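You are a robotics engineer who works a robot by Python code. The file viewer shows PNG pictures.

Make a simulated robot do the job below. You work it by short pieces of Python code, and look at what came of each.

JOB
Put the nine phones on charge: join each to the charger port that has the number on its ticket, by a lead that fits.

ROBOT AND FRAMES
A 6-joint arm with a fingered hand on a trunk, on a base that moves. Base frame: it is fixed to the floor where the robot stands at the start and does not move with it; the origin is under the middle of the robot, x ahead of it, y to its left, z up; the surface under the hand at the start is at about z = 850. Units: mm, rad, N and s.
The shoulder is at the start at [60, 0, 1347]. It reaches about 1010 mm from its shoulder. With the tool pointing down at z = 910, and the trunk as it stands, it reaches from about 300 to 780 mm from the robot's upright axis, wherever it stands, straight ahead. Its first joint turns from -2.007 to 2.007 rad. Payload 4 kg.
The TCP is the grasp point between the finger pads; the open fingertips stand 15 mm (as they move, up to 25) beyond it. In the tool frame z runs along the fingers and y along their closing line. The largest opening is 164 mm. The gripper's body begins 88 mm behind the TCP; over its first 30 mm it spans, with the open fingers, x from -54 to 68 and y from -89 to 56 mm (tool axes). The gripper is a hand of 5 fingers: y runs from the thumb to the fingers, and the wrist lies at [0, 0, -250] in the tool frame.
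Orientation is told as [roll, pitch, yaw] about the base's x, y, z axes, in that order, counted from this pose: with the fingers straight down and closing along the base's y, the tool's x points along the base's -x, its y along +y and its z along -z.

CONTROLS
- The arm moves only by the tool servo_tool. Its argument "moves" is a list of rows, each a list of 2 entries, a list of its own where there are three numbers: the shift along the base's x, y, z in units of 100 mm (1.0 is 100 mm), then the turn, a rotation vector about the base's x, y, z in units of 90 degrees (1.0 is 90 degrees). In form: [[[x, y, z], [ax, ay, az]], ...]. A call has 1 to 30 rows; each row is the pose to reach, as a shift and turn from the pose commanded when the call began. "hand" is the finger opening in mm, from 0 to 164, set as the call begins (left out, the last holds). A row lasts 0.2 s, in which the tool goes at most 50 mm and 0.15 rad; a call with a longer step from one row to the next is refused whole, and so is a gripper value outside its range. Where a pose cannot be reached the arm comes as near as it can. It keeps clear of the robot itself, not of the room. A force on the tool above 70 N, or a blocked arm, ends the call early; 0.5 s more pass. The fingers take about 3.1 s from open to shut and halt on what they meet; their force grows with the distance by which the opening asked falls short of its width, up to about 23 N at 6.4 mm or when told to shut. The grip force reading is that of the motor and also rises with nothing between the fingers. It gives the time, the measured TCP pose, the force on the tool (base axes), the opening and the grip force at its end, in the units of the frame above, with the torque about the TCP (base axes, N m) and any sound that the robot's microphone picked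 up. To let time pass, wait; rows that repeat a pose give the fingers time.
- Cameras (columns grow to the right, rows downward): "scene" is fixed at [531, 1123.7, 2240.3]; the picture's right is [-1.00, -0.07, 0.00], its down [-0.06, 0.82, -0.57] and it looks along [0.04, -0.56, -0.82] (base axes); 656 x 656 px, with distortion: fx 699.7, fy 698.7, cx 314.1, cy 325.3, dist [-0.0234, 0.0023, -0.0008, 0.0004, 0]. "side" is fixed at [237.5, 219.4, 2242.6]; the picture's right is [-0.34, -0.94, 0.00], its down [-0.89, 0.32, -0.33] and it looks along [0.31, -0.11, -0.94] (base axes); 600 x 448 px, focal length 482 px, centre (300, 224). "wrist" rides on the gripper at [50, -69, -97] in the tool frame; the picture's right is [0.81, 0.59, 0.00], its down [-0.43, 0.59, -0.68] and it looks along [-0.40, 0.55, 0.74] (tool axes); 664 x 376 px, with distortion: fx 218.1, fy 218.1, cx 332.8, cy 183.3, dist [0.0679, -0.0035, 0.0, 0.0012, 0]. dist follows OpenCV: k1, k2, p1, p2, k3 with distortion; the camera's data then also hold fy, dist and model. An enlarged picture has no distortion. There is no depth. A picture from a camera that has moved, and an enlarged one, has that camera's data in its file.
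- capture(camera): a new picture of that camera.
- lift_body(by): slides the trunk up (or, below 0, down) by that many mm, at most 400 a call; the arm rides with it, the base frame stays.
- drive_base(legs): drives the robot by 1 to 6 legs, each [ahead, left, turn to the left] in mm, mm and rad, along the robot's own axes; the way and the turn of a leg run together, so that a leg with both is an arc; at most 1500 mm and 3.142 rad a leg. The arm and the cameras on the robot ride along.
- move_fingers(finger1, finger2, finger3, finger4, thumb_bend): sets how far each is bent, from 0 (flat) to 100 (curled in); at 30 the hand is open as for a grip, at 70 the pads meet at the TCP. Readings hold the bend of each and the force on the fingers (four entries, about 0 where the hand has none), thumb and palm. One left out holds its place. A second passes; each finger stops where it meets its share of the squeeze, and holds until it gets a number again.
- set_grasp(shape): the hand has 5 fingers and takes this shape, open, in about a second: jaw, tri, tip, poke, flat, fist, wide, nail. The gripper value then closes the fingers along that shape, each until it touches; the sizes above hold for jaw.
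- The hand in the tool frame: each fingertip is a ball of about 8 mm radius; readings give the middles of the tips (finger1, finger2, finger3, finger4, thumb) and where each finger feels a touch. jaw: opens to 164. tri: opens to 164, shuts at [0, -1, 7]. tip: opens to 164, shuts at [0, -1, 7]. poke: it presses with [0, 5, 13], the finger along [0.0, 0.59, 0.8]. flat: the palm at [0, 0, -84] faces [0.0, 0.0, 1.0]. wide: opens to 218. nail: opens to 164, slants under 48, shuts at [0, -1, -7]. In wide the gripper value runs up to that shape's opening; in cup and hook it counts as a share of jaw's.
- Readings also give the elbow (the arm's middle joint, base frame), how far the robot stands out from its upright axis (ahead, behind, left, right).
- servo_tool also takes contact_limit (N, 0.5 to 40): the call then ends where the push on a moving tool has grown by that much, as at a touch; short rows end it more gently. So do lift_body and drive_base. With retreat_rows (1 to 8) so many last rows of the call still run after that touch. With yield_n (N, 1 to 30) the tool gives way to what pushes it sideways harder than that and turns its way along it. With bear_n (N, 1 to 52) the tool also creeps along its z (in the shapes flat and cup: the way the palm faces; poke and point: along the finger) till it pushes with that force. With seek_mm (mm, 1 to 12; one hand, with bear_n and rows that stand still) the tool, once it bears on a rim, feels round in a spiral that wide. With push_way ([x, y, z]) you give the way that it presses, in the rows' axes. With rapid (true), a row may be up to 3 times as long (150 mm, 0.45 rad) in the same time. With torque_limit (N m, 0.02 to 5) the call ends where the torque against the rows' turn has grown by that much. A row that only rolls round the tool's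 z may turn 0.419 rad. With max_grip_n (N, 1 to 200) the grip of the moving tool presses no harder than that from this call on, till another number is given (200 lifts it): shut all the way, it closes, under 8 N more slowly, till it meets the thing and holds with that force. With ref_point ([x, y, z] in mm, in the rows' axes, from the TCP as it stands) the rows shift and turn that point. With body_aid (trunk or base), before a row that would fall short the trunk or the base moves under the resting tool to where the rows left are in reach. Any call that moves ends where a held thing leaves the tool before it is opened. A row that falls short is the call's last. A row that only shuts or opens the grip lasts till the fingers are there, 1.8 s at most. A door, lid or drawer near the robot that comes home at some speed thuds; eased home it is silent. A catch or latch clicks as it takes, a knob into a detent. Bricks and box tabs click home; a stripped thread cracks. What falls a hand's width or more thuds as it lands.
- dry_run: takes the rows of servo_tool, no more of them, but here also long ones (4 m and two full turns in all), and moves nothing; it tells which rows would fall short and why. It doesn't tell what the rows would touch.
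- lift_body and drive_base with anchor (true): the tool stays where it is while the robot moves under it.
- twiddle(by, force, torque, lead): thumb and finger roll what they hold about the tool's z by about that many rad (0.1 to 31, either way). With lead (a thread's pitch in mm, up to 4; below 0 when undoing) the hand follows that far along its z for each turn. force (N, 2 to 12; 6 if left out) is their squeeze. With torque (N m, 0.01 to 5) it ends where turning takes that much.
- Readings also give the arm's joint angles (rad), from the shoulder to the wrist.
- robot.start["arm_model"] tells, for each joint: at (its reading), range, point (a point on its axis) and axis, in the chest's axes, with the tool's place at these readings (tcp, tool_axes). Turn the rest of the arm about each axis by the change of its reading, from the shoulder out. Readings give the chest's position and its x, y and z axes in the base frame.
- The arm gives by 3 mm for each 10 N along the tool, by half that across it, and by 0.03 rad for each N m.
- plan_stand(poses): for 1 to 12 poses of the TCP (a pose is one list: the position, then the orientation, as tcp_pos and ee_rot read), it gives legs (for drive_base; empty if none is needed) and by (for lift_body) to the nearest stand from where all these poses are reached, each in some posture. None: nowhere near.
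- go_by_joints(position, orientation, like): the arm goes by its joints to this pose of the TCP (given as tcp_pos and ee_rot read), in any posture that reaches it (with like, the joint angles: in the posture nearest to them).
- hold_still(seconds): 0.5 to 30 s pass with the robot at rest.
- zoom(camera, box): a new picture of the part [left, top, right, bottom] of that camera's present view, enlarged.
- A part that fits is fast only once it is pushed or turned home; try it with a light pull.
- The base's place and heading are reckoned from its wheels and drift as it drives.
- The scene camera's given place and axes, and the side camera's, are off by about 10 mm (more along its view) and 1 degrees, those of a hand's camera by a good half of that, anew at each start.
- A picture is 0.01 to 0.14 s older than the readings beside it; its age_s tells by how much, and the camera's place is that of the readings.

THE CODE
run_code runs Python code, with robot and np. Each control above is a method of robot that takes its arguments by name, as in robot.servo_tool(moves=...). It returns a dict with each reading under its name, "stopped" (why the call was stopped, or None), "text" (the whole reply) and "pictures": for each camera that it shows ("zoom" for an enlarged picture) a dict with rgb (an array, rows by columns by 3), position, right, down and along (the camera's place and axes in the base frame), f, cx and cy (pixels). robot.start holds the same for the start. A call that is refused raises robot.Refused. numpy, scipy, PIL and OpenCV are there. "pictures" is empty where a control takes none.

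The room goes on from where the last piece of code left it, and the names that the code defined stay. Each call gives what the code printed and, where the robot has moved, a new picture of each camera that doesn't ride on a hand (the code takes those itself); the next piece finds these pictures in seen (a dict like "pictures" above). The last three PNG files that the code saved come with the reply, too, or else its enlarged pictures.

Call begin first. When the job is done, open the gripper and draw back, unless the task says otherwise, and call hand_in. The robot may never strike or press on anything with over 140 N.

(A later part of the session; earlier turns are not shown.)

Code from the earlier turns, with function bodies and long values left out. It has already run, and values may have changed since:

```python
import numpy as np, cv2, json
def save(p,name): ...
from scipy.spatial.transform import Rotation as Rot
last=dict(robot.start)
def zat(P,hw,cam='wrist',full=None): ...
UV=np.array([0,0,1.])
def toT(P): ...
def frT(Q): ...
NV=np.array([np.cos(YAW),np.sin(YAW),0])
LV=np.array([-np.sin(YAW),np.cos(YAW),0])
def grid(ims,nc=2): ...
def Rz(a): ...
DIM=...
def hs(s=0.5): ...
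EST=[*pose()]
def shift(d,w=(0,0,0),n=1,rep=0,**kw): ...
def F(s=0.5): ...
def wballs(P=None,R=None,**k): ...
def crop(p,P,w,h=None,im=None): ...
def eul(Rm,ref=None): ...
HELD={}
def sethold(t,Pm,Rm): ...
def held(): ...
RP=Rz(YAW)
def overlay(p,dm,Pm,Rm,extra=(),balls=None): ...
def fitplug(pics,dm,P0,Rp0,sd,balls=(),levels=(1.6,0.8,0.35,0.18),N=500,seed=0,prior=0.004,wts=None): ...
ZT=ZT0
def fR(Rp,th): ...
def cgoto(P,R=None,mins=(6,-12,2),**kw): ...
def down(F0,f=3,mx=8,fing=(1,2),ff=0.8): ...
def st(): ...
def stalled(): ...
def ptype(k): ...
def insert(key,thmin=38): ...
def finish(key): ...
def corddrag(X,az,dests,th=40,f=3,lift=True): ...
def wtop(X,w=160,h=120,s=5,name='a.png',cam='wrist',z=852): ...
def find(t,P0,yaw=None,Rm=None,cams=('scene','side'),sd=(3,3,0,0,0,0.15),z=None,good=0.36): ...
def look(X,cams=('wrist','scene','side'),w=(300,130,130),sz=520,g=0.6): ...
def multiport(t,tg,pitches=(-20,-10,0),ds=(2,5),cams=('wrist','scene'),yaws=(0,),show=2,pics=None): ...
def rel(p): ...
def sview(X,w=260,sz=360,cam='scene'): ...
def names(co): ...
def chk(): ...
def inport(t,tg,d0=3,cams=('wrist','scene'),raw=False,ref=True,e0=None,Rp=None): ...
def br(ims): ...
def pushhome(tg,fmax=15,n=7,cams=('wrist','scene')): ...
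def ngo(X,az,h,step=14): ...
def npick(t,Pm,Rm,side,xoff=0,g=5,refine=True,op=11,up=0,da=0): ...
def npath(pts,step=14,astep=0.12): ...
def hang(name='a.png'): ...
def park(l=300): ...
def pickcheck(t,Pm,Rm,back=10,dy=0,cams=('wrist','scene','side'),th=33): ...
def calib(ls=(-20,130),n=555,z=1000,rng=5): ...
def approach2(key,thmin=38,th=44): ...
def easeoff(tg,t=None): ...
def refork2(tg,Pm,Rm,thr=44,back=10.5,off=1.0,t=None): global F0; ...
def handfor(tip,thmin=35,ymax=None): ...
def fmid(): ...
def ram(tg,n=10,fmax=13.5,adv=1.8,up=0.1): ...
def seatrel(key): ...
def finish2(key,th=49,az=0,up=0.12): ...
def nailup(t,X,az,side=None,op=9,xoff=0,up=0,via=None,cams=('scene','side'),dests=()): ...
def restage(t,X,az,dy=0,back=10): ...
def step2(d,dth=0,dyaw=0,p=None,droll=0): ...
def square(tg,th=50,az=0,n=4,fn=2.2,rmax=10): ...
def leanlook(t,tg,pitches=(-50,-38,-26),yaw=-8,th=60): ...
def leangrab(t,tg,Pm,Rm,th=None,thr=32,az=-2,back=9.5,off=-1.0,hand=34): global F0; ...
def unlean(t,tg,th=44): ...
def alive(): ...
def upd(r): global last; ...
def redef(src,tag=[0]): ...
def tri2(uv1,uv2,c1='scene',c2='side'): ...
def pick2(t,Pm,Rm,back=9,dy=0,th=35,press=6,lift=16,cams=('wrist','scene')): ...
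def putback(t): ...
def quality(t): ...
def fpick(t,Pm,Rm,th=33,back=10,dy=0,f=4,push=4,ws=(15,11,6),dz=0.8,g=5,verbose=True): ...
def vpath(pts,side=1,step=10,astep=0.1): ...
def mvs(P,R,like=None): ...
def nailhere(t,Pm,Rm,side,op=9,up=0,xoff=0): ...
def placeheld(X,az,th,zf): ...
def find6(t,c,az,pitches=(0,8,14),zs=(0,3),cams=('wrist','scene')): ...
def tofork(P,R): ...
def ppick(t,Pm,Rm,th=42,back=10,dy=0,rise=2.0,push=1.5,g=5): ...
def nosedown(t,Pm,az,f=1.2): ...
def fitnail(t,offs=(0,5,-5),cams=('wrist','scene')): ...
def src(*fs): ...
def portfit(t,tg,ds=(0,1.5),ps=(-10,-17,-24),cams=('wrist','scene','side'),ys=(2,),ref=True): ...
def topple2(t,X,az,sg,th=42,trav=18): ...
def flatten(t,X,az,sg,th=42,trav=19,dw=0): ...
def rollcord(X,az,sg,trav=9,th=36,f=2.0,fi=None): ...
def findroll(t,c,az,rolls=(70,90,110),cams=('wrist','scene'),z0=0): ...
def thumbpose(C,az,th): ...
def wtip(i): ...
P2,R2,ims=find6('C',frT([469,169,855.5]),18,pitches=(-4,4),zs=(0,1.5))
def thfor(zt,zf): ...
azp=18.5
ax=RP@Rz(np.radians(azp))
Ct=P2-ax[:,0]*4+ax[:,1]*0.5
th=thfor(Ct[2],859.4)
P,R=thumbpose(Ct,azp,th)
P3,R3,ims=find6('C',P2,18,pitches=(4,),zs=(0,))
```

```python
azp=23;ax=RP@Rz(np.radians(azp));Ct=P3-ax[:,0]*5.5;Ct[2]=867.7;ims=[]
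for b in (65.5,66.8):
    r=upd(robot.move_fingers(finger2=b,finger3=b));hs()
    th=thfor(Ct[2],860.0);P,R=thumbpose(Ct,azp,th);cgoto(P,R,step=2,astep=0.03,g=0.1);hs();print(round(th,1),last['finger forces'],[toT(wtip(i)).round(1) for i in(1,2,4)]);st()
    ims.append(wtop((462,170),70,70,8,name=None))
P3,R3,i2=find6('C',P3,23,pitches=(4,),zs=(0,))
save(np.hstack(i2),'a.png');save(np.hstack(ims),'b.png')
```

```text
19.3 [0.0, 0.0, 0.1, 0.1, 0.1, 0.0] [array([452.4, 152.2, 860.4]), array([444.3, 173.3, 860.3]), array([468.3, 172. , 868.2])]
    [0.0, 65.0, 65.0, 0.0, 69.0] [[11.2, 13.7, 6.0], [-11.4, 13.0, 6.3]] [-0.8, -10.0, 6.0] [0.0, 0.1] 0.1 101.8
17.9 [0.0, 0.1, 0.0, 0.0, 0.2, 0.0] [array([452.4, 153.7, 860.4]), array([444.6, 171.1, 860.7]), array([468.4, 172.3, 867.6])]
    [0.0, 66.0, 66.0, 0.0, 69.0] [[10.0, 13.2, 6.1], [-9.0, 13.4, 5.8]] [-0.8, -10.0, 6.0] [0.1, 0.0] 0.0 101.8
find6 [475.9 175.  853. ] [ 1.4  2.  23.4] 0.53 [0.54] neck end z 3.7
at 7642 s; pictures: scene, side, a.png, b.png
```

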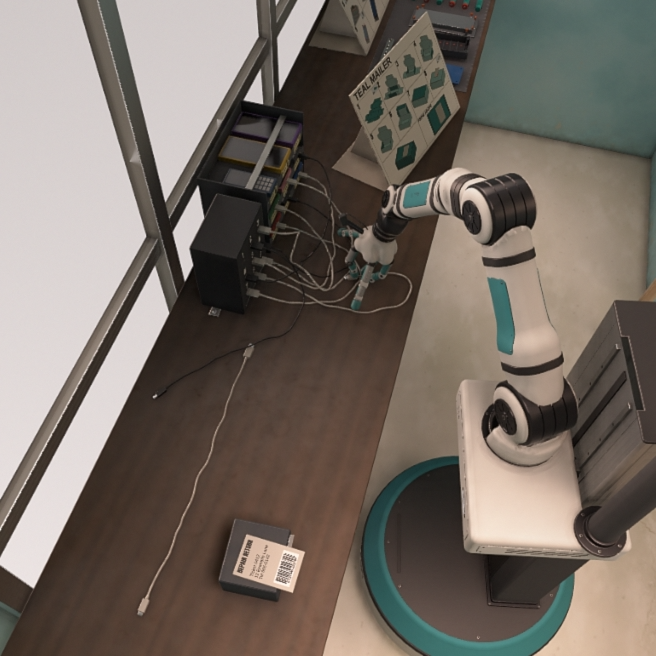

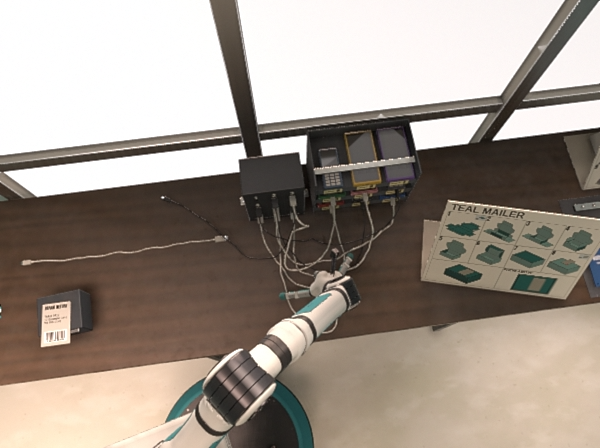

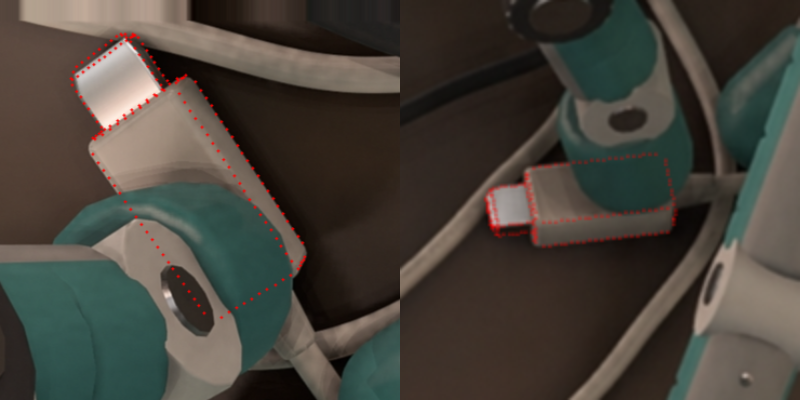

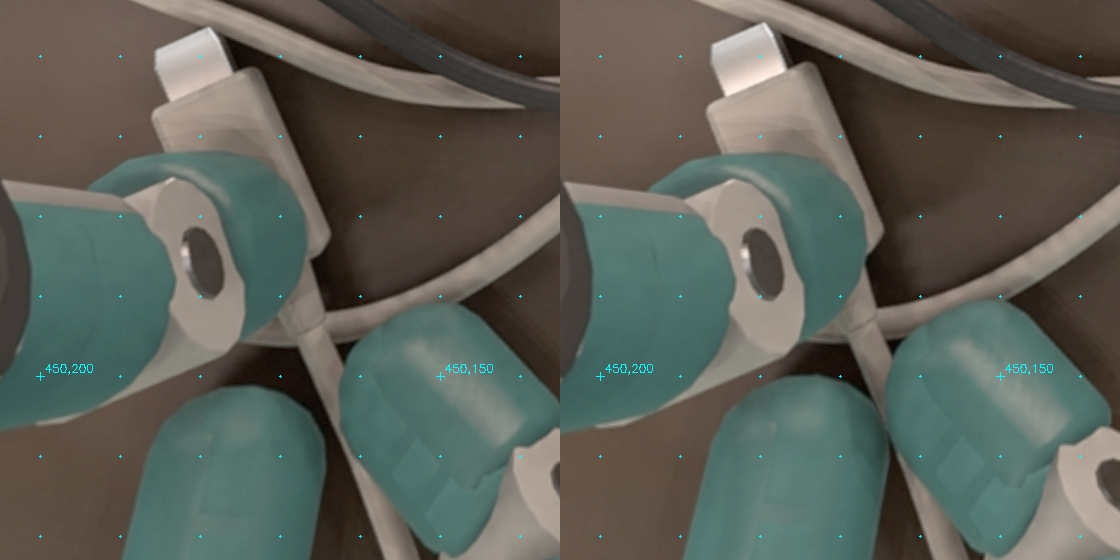

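```python
ims=[];Ct=wtip(4).copy()
for b,z in ((70.7,867.8),(72.2,868.2),(73.6,868.7)):
    r=upd(robot.move_fingers(thumb_bend=b));hs();Ct[2]=z
    th=thfor(Ct[2],859.8);P,R=thumbpose(Ct,azp,th);cgoto(P,R,step=2,astep=0.03,g=0.1);hs();print(round(th,1),last['finger forces'],[toT(wtip(i)).round(1) for i in(1,2,4)]);st()
    ims.append(wtop((466,170),60,70,8,name=None))
P3,R3,i2=find6('C',P3,23,pitches=(4,),zs=(0,))
save(np.hstack(i2),'a.png');save(np.hstack(ims),'b.png')
```

```text
24.3 [0.0, 0.5, 1.6, 0.0, 0.2, 0.1] [array([453.2, 156.7, 859.3]), array([446.1, 173.7, 860.4]), array([467.5, 171.9, 867.2])]
    [0.0, 67.0, 66.0, 0.0, 70.0] [[8.8, 12.5, 6.4], [-9.6, 12.0, 5.4]] [0.4, -8.1, 7.0] [0.5, 1.6] 1.1 102.6
STOP stopped in row 4: the held thing left the tool; the commanded pose is now the measured one
24.1 [0.0, 0.0, 0.9, 0.0, 0.1, 0.0] [array([455.8, 157.5, 860.2]), array([447.9, 175.2, 859.9]), array([466.2, 172.8, 868.4])]
    [0.0, 66.0, 66.0, 0.0, 71.0] [[10.0, 13.0, 6.1], [-9.4, 13.5, 6.2]] [-0.1, -4.5, 4.9] [0.0, 0.9] 0.1 102.7
26.4 [0.1, 1.0, 0.5, 0.1, 0.1, 0.1] [array([459.2, 159.4, 860.4]), array([452.2, 175.7, 859.6]), array([468.3, 172.4, 868.7])]
    [0.0, 67.0, 67.0, 0.0, 72.0] [[8.5, 12.5, 5.8], [-9.2, 12.9, 6.4]] [0.1, -3.3, 4.3] [1.0, 0.5] 1.6 103.3
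find6 [478.5 177.1 855.1] [18.5  3.3 17.2] 0.28 [0.27] neck end z 6.2
at 7653 s; pictures: scene, side, a.png, b.png
```

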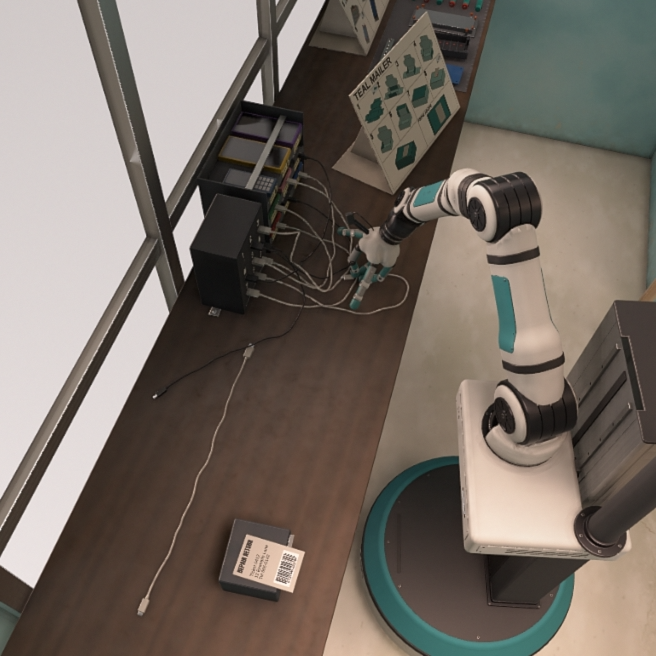

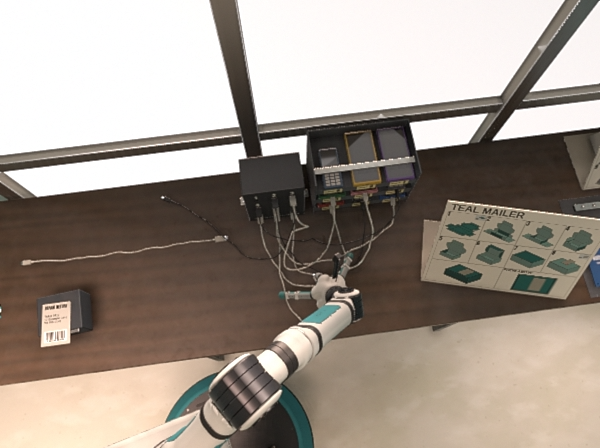

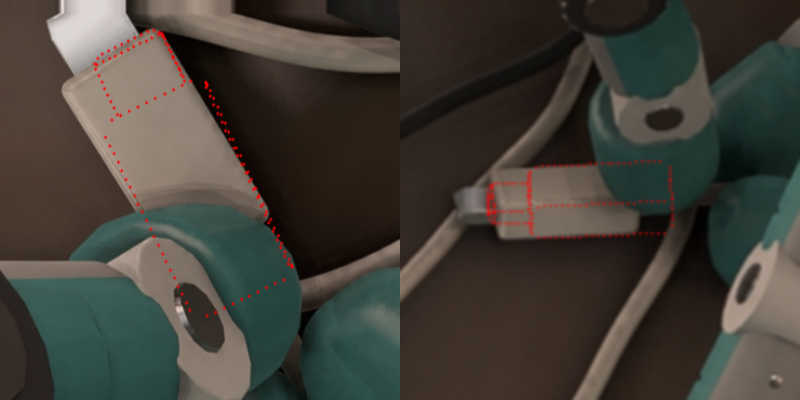

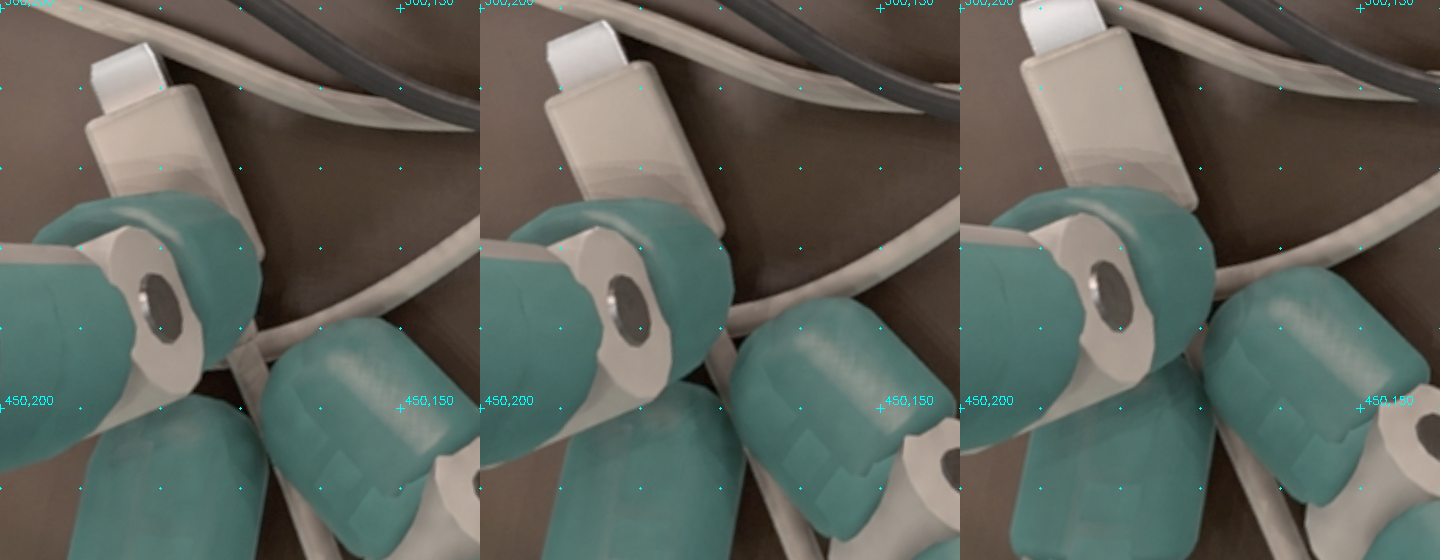

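```python
shift(-ax[:,0]*1.5+[0,0,-0.8],rep=1,hand=10,g=0.1,max_grip_n=5);hs();st()
shift(-ax[:,0]*1.0+[0,0,-0.8],rep=1,hand=6,g=0.1,max_grip_n=5);hs();st();print([toT(wtip(i)).round(1) for i in(1,2,4)])
shift([0,0,7],n=3,rep=1,g=0.1);hs();st()
P3,R3,i2=find6('C',frT([483,179,858]),23,pitches=(0,10),zs=(-2,2))
save(np.hstack(i2),'a.png');wtop((468,170),80,90,8,name='b.png');
```

```text
[0.0, 68.0, 68.0, 0.0, 68.0] [[8.2, 9.9, 6.2], [-7.8, 11.0, 6.5]] [0.5, -13.4, 6.9] [0.7, 0.0] 0.0 10.5
    [16.0, 70.0, 70.0, 16.0, 68.0] [[8.0, 6.3, 5.4], [-7.2, 7.2, 5.2]] [-0.4, -6.7, 4.3] [0.0, 0.0] 5.1 8.2
[array([461.7, 161.1, 861.5]), array([455. , 174.8, 861.3]), array([468.7, 173.2, 868.3])]
    [0.0, 68.0, 68.0, 0.0, 68.0] [[7.6, 9.2, 7.1], [-5.2, 9.9, 6.5]] [-0.1, -11.1, 5.6] [0.0, 0.0] 0.0 6.2
find6 [484.  178.1 859.9] [19.3 10.6 25.1] 0.3 [0.3, 0.29, 0.23, 0.22] neck end z 13.5
at 7658 s; pictures: scene, side, a.png, b.png
```

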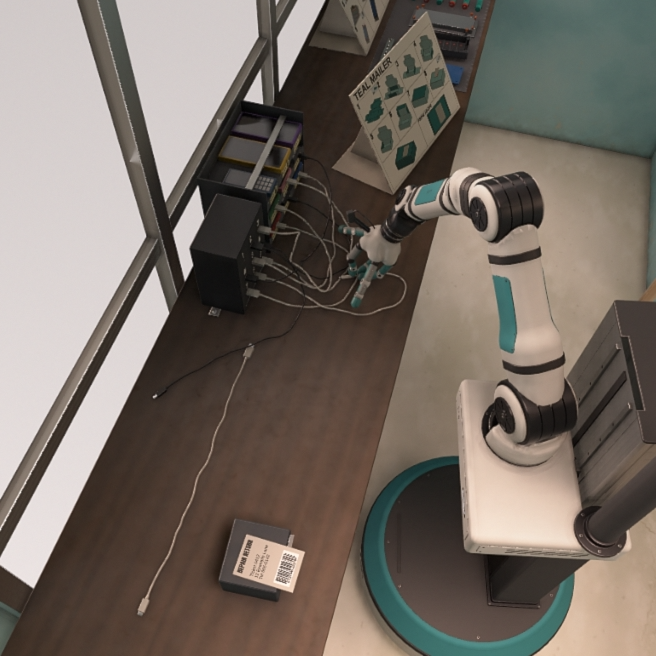

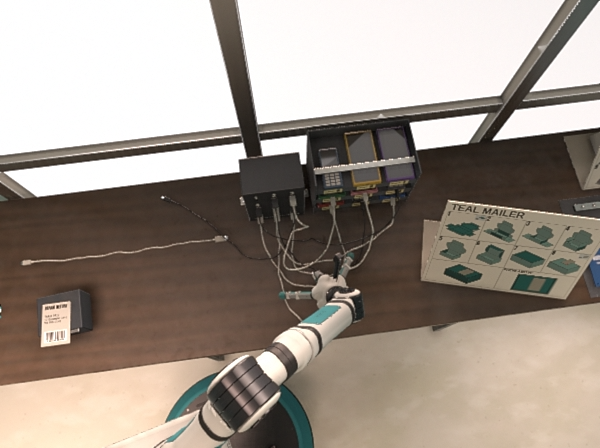

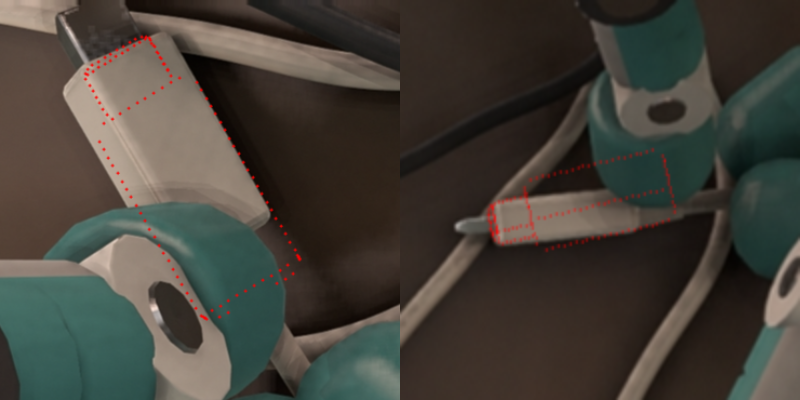

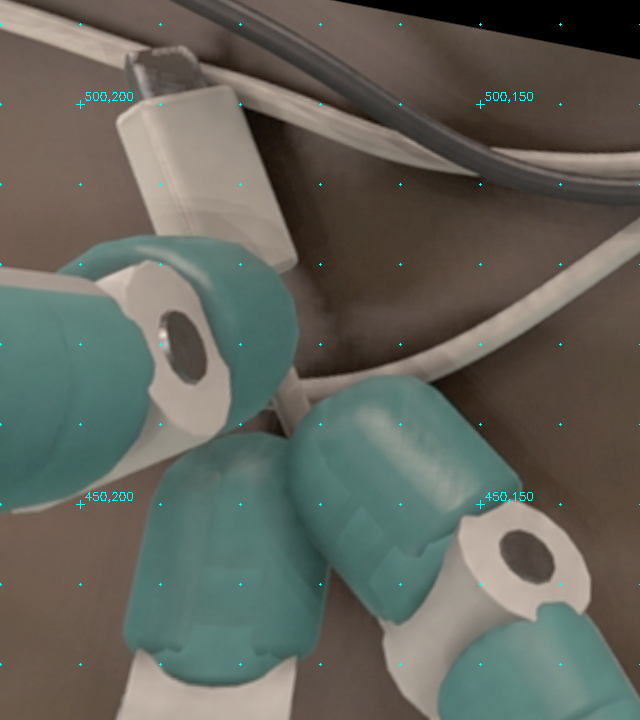

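```python
shift([0,0,8],n=2,rep=1,hand=19);hs()
r=upd(robot.move_fingers(finger2=65.3,finger3=65.3,thumb_bend=60));hs();st()
def fingpose(C,az,th):
    R=fR(RP@Rz(np.radians(az)),th);return C-R@(fmid()*[0,1,1]),R
c=frT([488,181,857]);ax=RP@Rz(np.radians(24));C=c-ax[:,0]*24;C[2]=ZT+28
P,R=fingpose(C,24,34);cgoto(P,R,step=6);hs()
P3,R3,ims=findroll('C',c,24,rolls=(45,60,75));save(np.hstack(ims),'a.png');wtop((475,178),80,90,8,name='b.png');
```

```text
    [0.0, 65.0, 65.0, 0.0, 61.0] [[10.3, 14.2, 7.1], [-11.4, 14.4, 7.3]] [-0.4, -28.6, 6.6] [0.0, 0.0] 0.1 100.1
findroll [487.5 180.5 857. ] [51.7 -2.9 21.4] [0.51, 0.47, 0.46]
at 7662 s; pictures: scene, side, a.png, b.png
```

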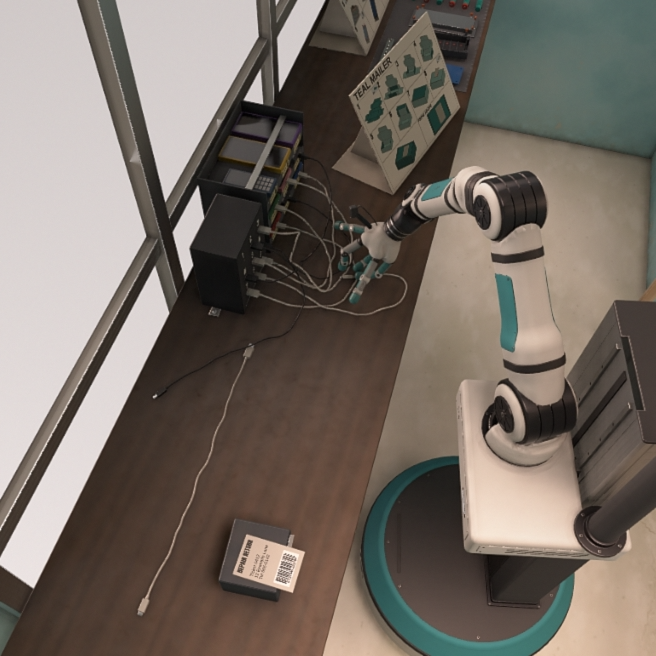

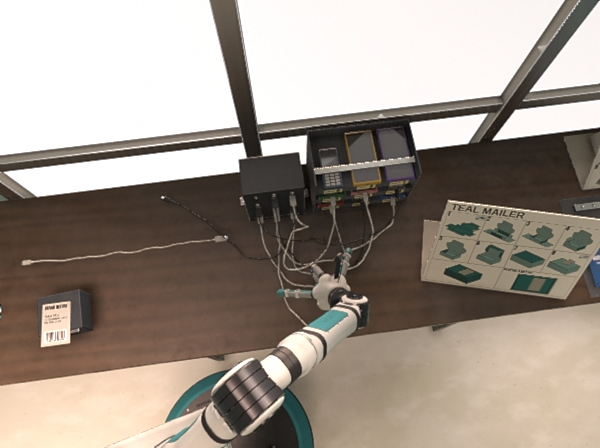

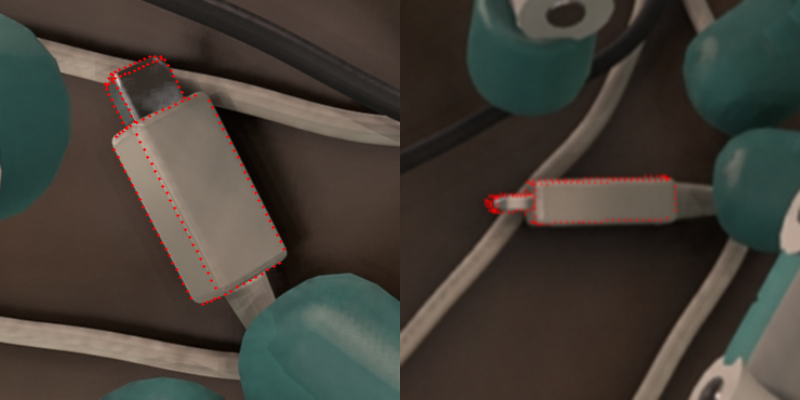

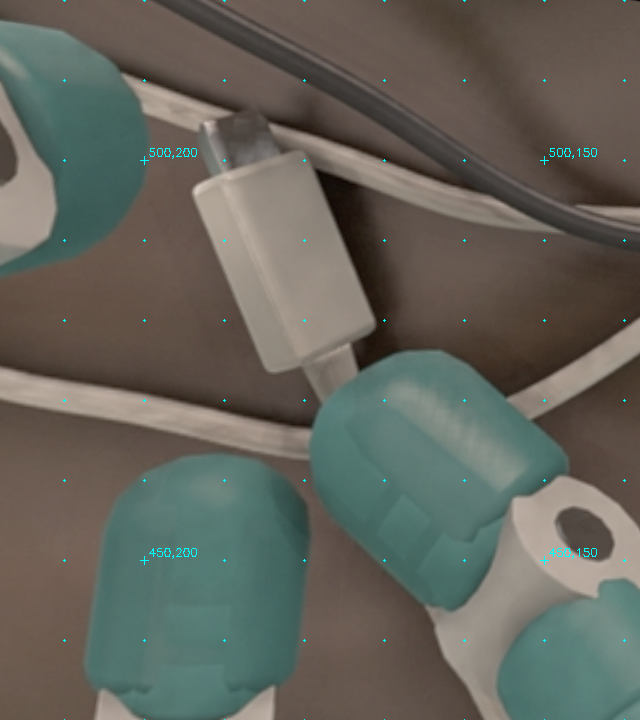

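```python
r=upd(robot.move_fingers(finger2=59.5,finger3=59.5,thumb_bend=60));hs();st()
azp=21.4;ax=RP@Rz(np.radians(azp));rear=P3-ax[:,0]*12
C=rear+ax[:,0]*6;C[2]=ZT+26;P,R=fingpose(C,azp,30);cgoto(P,R,step=6);C[2]=ZT+11.5;P,R=fingpose(C,azp,30);cgoto(P,R,step=5,g=0.2);F0=F()
down(F0,f=0.8,mx=5,ff=0.2);print(last['finger forces'],[toT(wtip(i)).round(1) for i in(1,2,4)])
shift(-ax[:,0]*19+[0,0,0.5],n=6,rep=1,g=0.1);hs();print(last['finger forces'],[toT(wtip(i)).round(1) for i in(1,2,4)])
shift(ax[:,0]*3,n=2,rep=1,g=0.1);hs()
P3,R3,ims=findroll('C',P3,22,rolls=(45,65));save(np.hstack(ims),'a.png');wtop((470,178),90,90,8,name='b.png');
```

```text
[0.0, 62.0, 62.0, 0.0, 60.0] [[13.9, 18.8, 6.5], [-14.3, 19.8, 5.6]] [0.9, -28.6, 7.0] [0.0, 0.2] 0.1 99.6
[0.1, 0.1, 0.1, 0.0, 0.1, 0.1] [array([488.8, 161.6, 859.7]), array([474.4, 195. , 859.5]), array([525.1, 193.9, 885.6])]
[0.0, 0.0, 0.1, 0.1, 0.0, 0.0] [array([471. , 154.5, 860.1]), array([457.5, 188.1, 861.6]), array([507.4, 186.9, 886.1])]
findroll [485.5 181.6 858.1] [50.9 -2.8 22.1] [0.49, 0.47]
at 7674 s; pictures: scene, side, a.png, b.png
```

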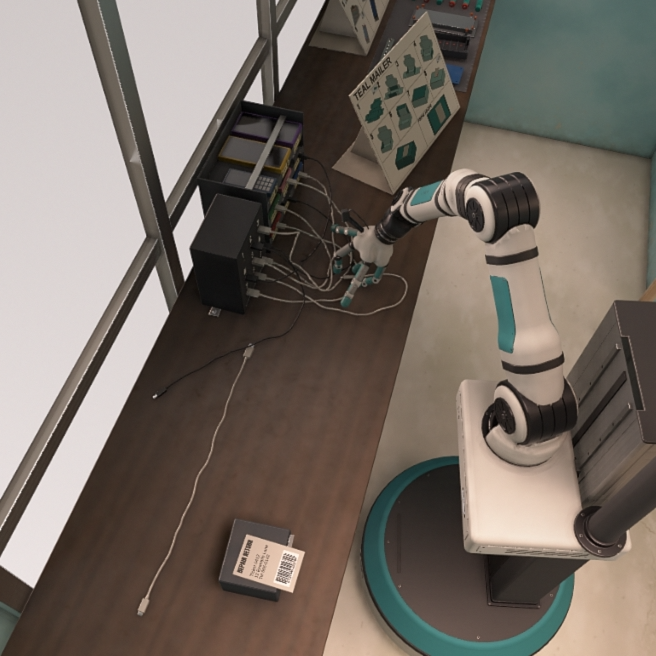

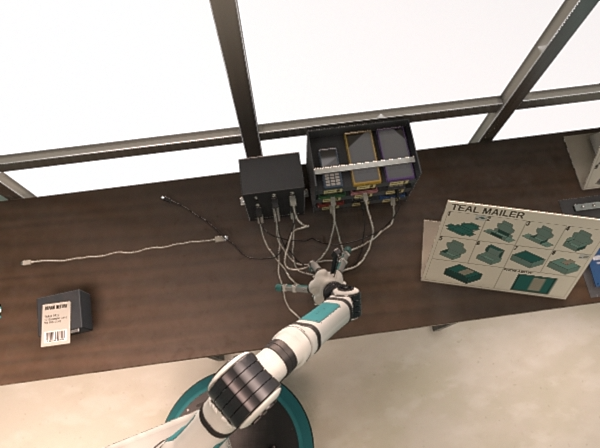

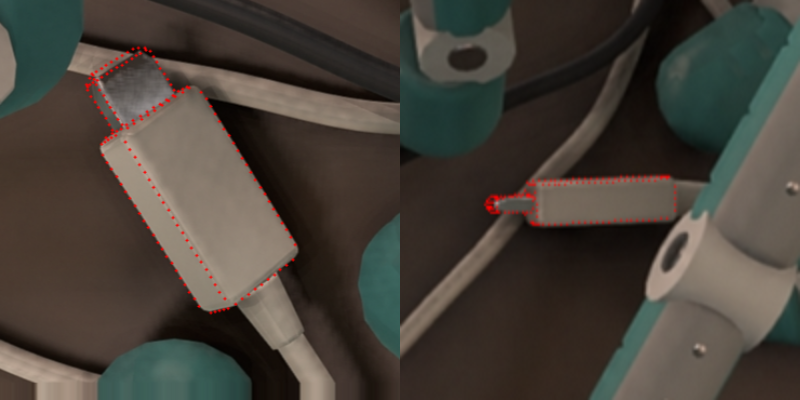

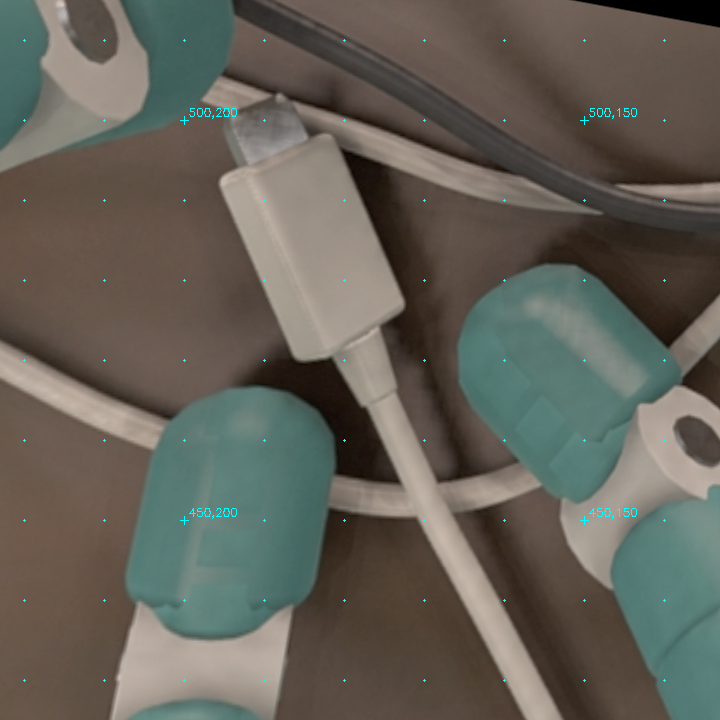

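```python
azp=22;ax=RP@Rz(np.radians(azp));rear=P3-ax[:,0]*12
def closeat(C,azp,th,bs,zt,thumb=None):
    for b in bs:
        r=upd(robot.move_fingers(finger2=b,finger3=b) if thumb is None else robot.move_fingers(finger2=b,finger3=b,thumb_bend=thumb));hs(0.5)
        C=np.array(C);C[2]=zt;P,R=fingpose(C,azp,th);cgoto(P,R,step=2.5,g=0.1);hs(0.5);print(b,last['bend'],last['finger forces'][:5],last['finger_force'],[toT(wtip(i)).round(1) for i in(1,2)])
closeat(rear-ax[:,0]*12,azp,30,(62.5,),859.8)
closeat(rear-ax[:,0]*10.5,azp,30,(65,),859.6)
closeat(rear-ax[:,0]*9,azp,30,(66.7,),859.2)
closeat(rear-ax[:,0]*8.5,azp,30,(68,69.5),859.2)
sethold('C',P3,R3)
shift([0,0,8],n=3,rep=1,g=0.1);hs();st();print(last.get('touch'))
def refit(t,sd=(2,1.5,1.5,0.25,0.12,0.1)):
    Pq,Rq=held();pics=[zat(Pq,45 if k!='wrist' else 64,k) for k in('wrist','scene')]
    P2,R2,sc,mu=fitplug(pics,DIM[t],Pq,Rq,sd,balls=wballs()[:-2],levels=(1.0,0.5,0.25),N=300,prior=0.002);sethold(t,P2,R2)
    fm=EST[0]+EST[1]@fmid();e=eul(R2);Rf=RP@Rot.from_euler('xyz',[0,e[1],e[2]],degrees=True).as_matrix();print(toT(P2).round(1),e.round(1),round(sc,2),'fingers rel rear',((fm-(P2-R2[:,0]*DIM[t]['L']/2))@Rf).round(1))
    return P2,R2,[cv2.resize(crop(p,P2,w,im=overlay(p,DIM[t],P2,R2)),(400,400)) for p,w in zip(pics,[370,200])]
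P4,R4,ims=refit('C');save(np.hstack(ims),'a.png');wtop((470,178),90,90,8,name='b.png');
```

```text
62.5 [0.0, 62.0, 63.0, 0.0, 60.0] [0.0, 0.1, 0.0, 0.0, 0.1] 0.1 [array([468.5, 159.2, 859.9]), array([459.8, 186.1, 860.5])]
65 [0.0, 65.0, 66.0, 0.0, 60.0] [0.0, 0.3, 0.0, 0.1, 0.1] 0.3 [array([468.5, 162.5, 859.7]), array([461.8, 184.3, 860.5])]
66.7 [0.0, 67.0, 67.0, 0.0, 60.0] [0.0, 1.8, 0.4, 0.0, 0.0] 1.9 [array([468.7, 165.1, 858.6]), array([462.6, 183.1, 859.4])]
STOP stopped in row 2: the held thing left the tool; the commanded pose is now the measured one
68 [0.0, 67.0, 68.0, 0.0, 60.0] [0.0, 1.0, 0.5, 0.1, 0.0] 0.9 [array([472.2, 164.4, 859.5]), array([465.3, 179.6, 860.2])]
STOP stopped in row 3: the held thing left the tool; the commanded pose is now the measured one
69.5 [0.0, 67.0, 68.0, 0.0, 60.0] [0.0, 2.1, 1.2, 0.0, 0.0] 1.0 [array([471.2, 163.7, 859.7]), array([465.9, 179.7, 860.9])]
    [0.0, 66.0, 68.0, 0.0, 60.0] [[9.8, 10.8, 8.5], [-5.7, 9.4, 7.7]] [0.9, -28.6, 7.0] [0.8, 0.6] 0.7 99.6
[None, [3.6, 10.3, 11.9], [0.5, 10.0, 11.8], None, None]
[485.7 181.6 863.6] [46.2 -5.6 25.3] 0.28 fingers rel rear [-8.6 -1.4  5.5]
at 7691 s; pictures: scene, side, a.png, b.png
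```

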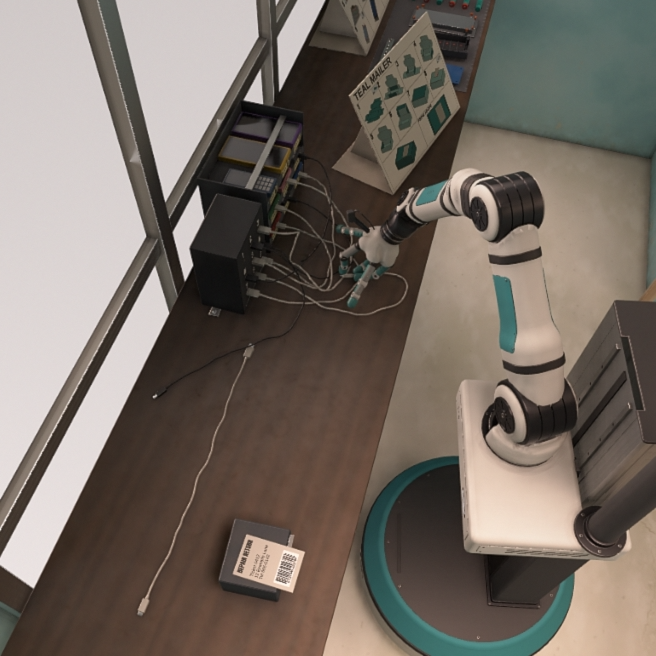

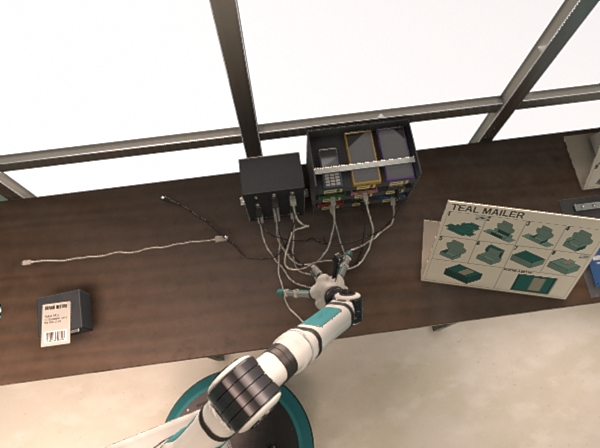

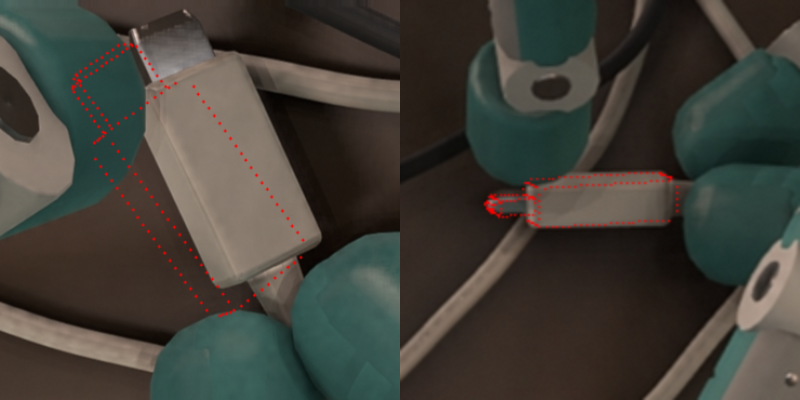

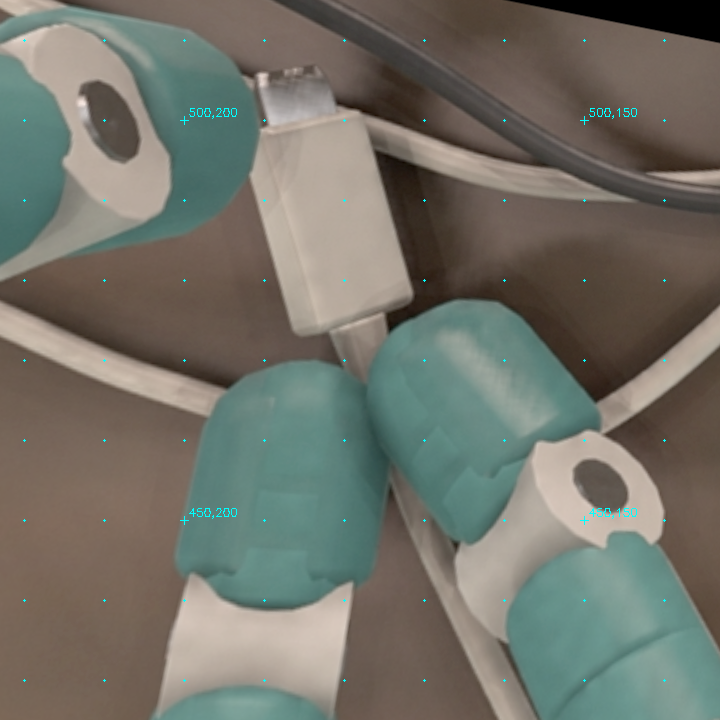

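```python
shift(-NV*30.5-LV*9+UV*2,n=5,rep=1,g=0.1);hs(0.5);st()
shift([0,0,-5],n=2,rep=1,g=0.1);hs(0.5);st()
r=upd(robot.move_fingers(finger2=62,finger3=62,thumb_bend=60));hs(0.5)
shift(-ax[:,0]*2+[0,0,14],n=3,rep=1);hs();HELD.clear()
P3,R3,ims=findroll('C',frT([457,170,860]),17,rolls=(20,50,80),z0=2.5);save(np.hstack(ims),'a.png');wtop((450,170),90,90,8,name='b.png');
```

```text
[0.0, 66.0, 69.0, 0.0, 60.0] [[10.1, 11.9, 8.8], [-5.1, 7.7, 7.3]] [0.9, -28.6, 7.0] [0.6, 0.6] 1.0 99.6
    [0.0, 66.0, 69.0, 0.0, 60.0] [[9.3, 10.7, 8.2], [-5.1, 7.7, 7.3]] [0.9, -28.6, 7.0] [0.7, 0.8] 0.0 99.6
findroll [457.9 167.2 860.4] [47.5 -9.2  9.8] [0.46, 0.41, 0.27]
at 7698 s; pictures: scene, side, a.png, b.png
```

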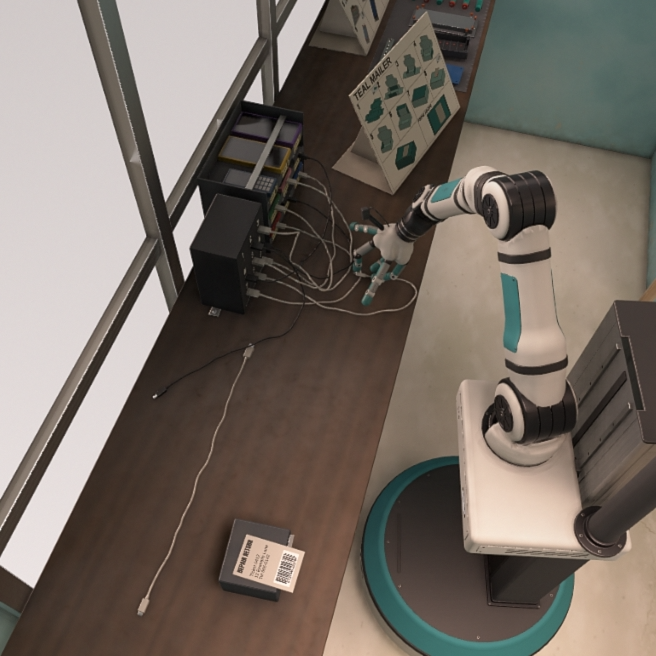

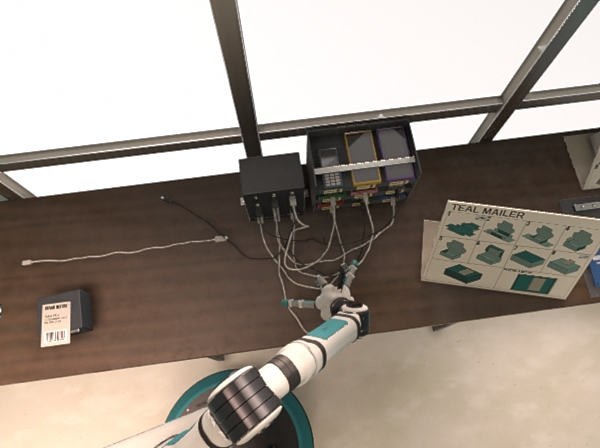

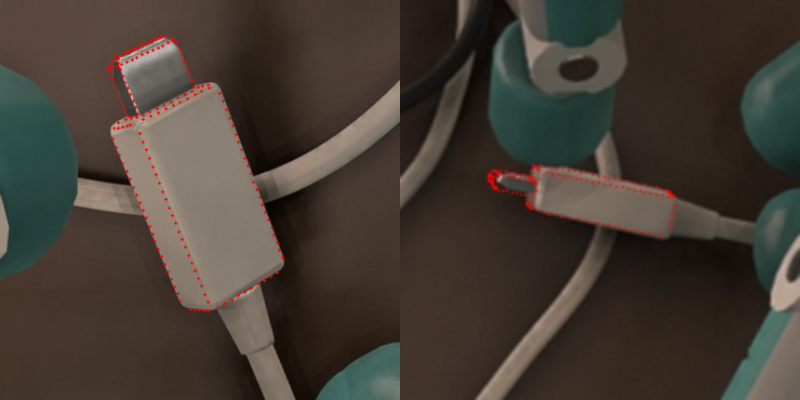

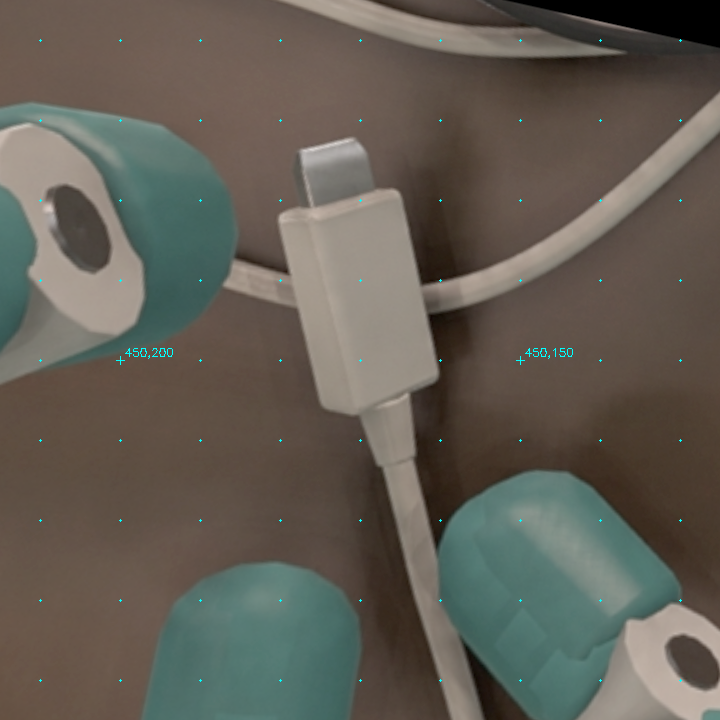

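```python
shift([0,0,0],rep=1,hand=21,max_grip_n=5);hs();st()
azp=11;ax=RP@Rz(np.radians(azp));rear=P3-R3[:,0]*12
th=thfor(10.2,0);print(th)
C=rear-ax[:,0]*15+ax[:,1]*0.5;C[2]=ZT+22;P,R=fingpose(C,azp,th);cgoto(P,R,step=5,astep=0.04);hs()
C[2]=ZT+17;P,R=fingpose(C,azp,th);cgoto(P,R,step=3,g=0.1)
C=C+ax[:,1]*3.5;C[2]=ZT+10.6;P,R=fingpose(C,azp,th);cgoto(P,R,step=1.2,g=0.1);hs();print(last['finger forces'],[toT(wtip(i)).round(1) for i in(1,2,4)])
P4,R4,ims=find6('C',frT([458,171,857]),13,pitches=(-3,5),zs=(0,));save(np.hstack(ims),'a.png');wtop((450,170),80,80,8,name='b.png');
```

```text
[0.0, 65.0, 65.0, 0.0, 65.0] [[11.0, 15.8, 6.7], [-11.7, 14.9, 6.3]] [-0.7, -17.3, 6.8] [0.1, 0.0] 0.0 20.7
18.729828101878653
[0.1, 0.0, 0.0, 0.0, 0.1, 0.1] [array([432.5, 155.3, 860.3]), array([428.8, 177.7, 861. ]), array([461. , 172.8, 870.9])]
find6 [453.5 174.2 854.3] [17.1 11.2 10.7] 0.3 [0.28, 0.28] neck end z 8.2
at 7707 s; pictures: scene, side, a.png, b.png
```

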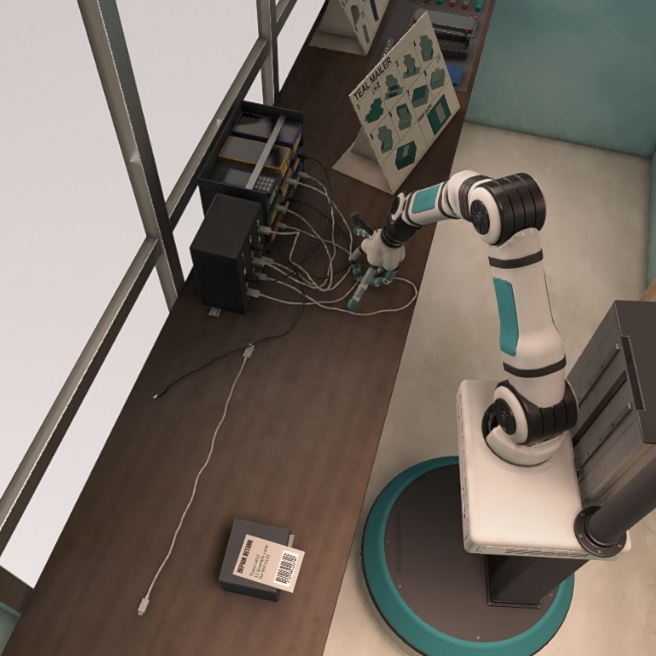

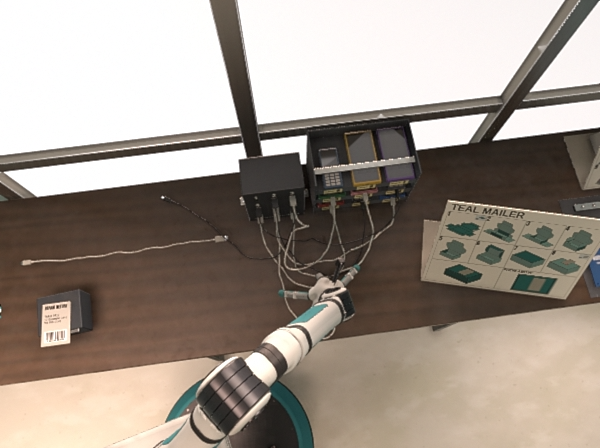

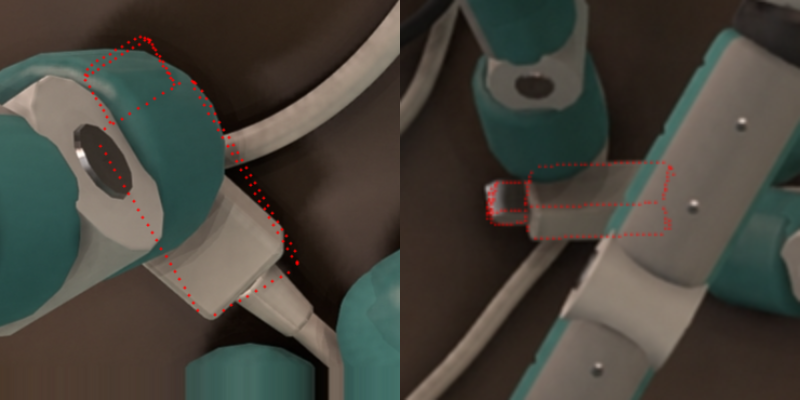

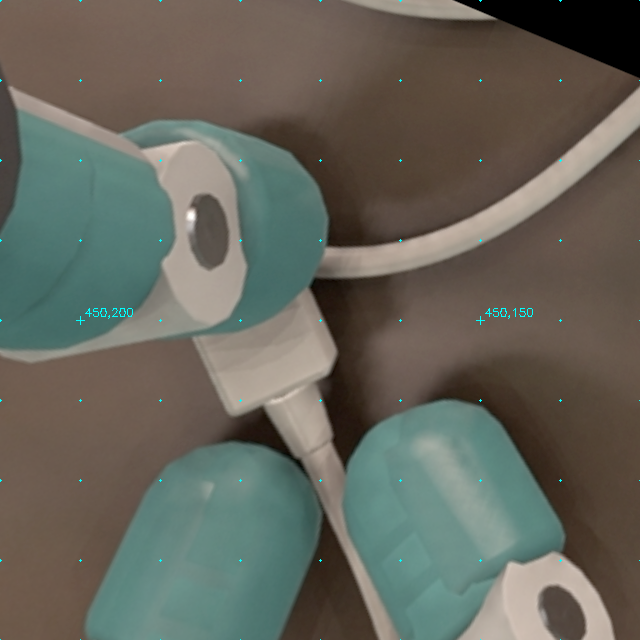

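```python
P4,R4,ims=find6('C',frT([454.5,175.5,856]),21,pitches=(5,12),zs=(0,1.5));save(np.hstack(ims+look(P4,w=(420,220,220),sz=400)[:2]),'a.png')
print(toT(P4-R4[:,0]*12).round(1))
```

```text
find6 [453.9 177.2 857.7] [10.4 -8.9 23.9] 0.51 [0.49, 0.47, 0.46, 0.45] neck end z 4.6
[443.  172.4 855.9]
at 7707 s; pictures: a.png
```

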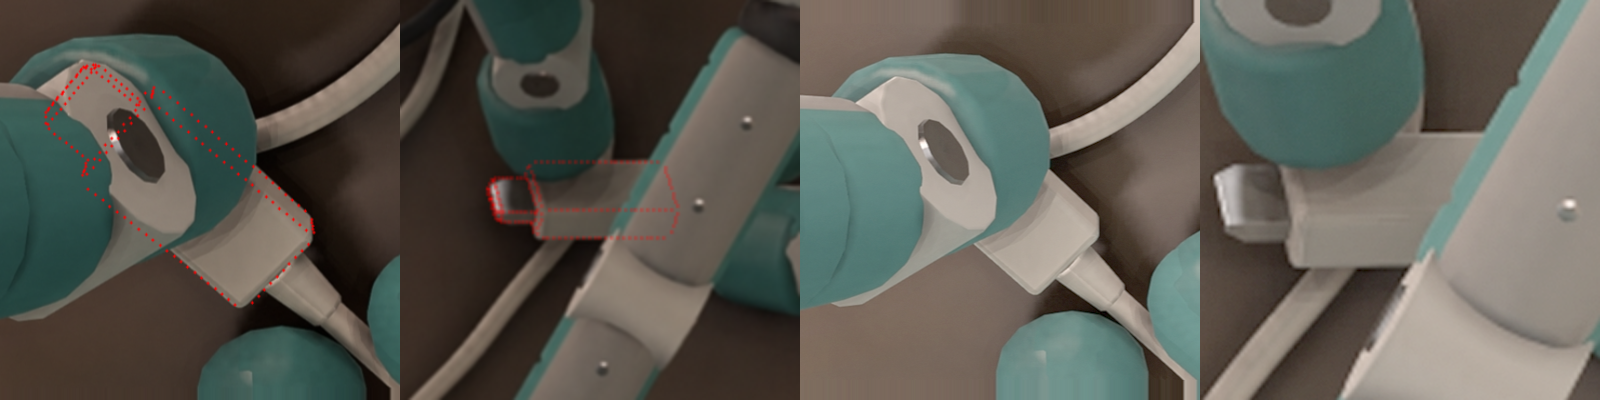

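```python
azp=23;ax=RP@Rz(np.radians(azp));rear=P4-R4[:,0]*12
C=rear-ax[:,0]*13.5;C[2]=860.5;P,R=fingpose(C,azp,thfor(12.6,0));cgoto(P,R,step=2,astep=0.04,g=0.1)
shift([0,0,-0.5],rep=1,hand=16,g=0.1);hs(0.5);st()
C=rear-ax[:,0]*9;C[2]=860.0;P,R=fingpose(C,azp,thfor(11.2,0));cgoto(P,R,step=2,astep=0.04,g=0.1);hs(0.5);print(last['finger forces'],[toT(wtip(i)).round(1) for i in(1,2,4)])
i1=wtop((455,177),70,70,8,name=None)
shift(ax[:,0]*10,n=5,rep=1,g=0.1);hs(0.5);print(last['finger forces'],[toT(wtip(i)).round(1) for i in(1,2,4)])
i2=wtop((455,177),70,70,8,name=None);save(np.hstack([i1,i2]),'b.png')
P4,R4,ims=find6('C',P4+ax[:,0]*9,23,pitches=(-6,4),zs=(0,));save(np.hstack(ims+look(P4,w=(420,220,220),sz=400)[:2]),'a.png');print(toT(P4-R4[:,0]*12).round(1))
```

```text
[21.0, 67.0, 68.0, 23.0, 66.0] [[8.9, 11.8, 5.2], [-8.3, 11.0, 5.5]] [0.0, -14.1, 4.4] [1.3, 1.5] 4.7 17.4
[0.0, 4.3, 1.4, 0.1, 3.2, 0.1] [array([438.1, 160.9, 860.4]), array([432.1, 176.2, 860.8]), array([456.7, 178.3, 870.4])]
[0.0, 5.3, 1.8, 0.0, 2.8, 0.1] [array([447.1, 164.6, 860.6]), array([441.2, 182.4, 861.9]), array([465.8, 182. , 870.5])]
find6 [459.2 178.1 856. ] [20.4 -8.8 22.4] 0.51 [0.49, 0.4] neck end z 2.9
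[448.2 173.6 854.1]
at 7714 s; pictures: scene, side, b.png, a.png
```

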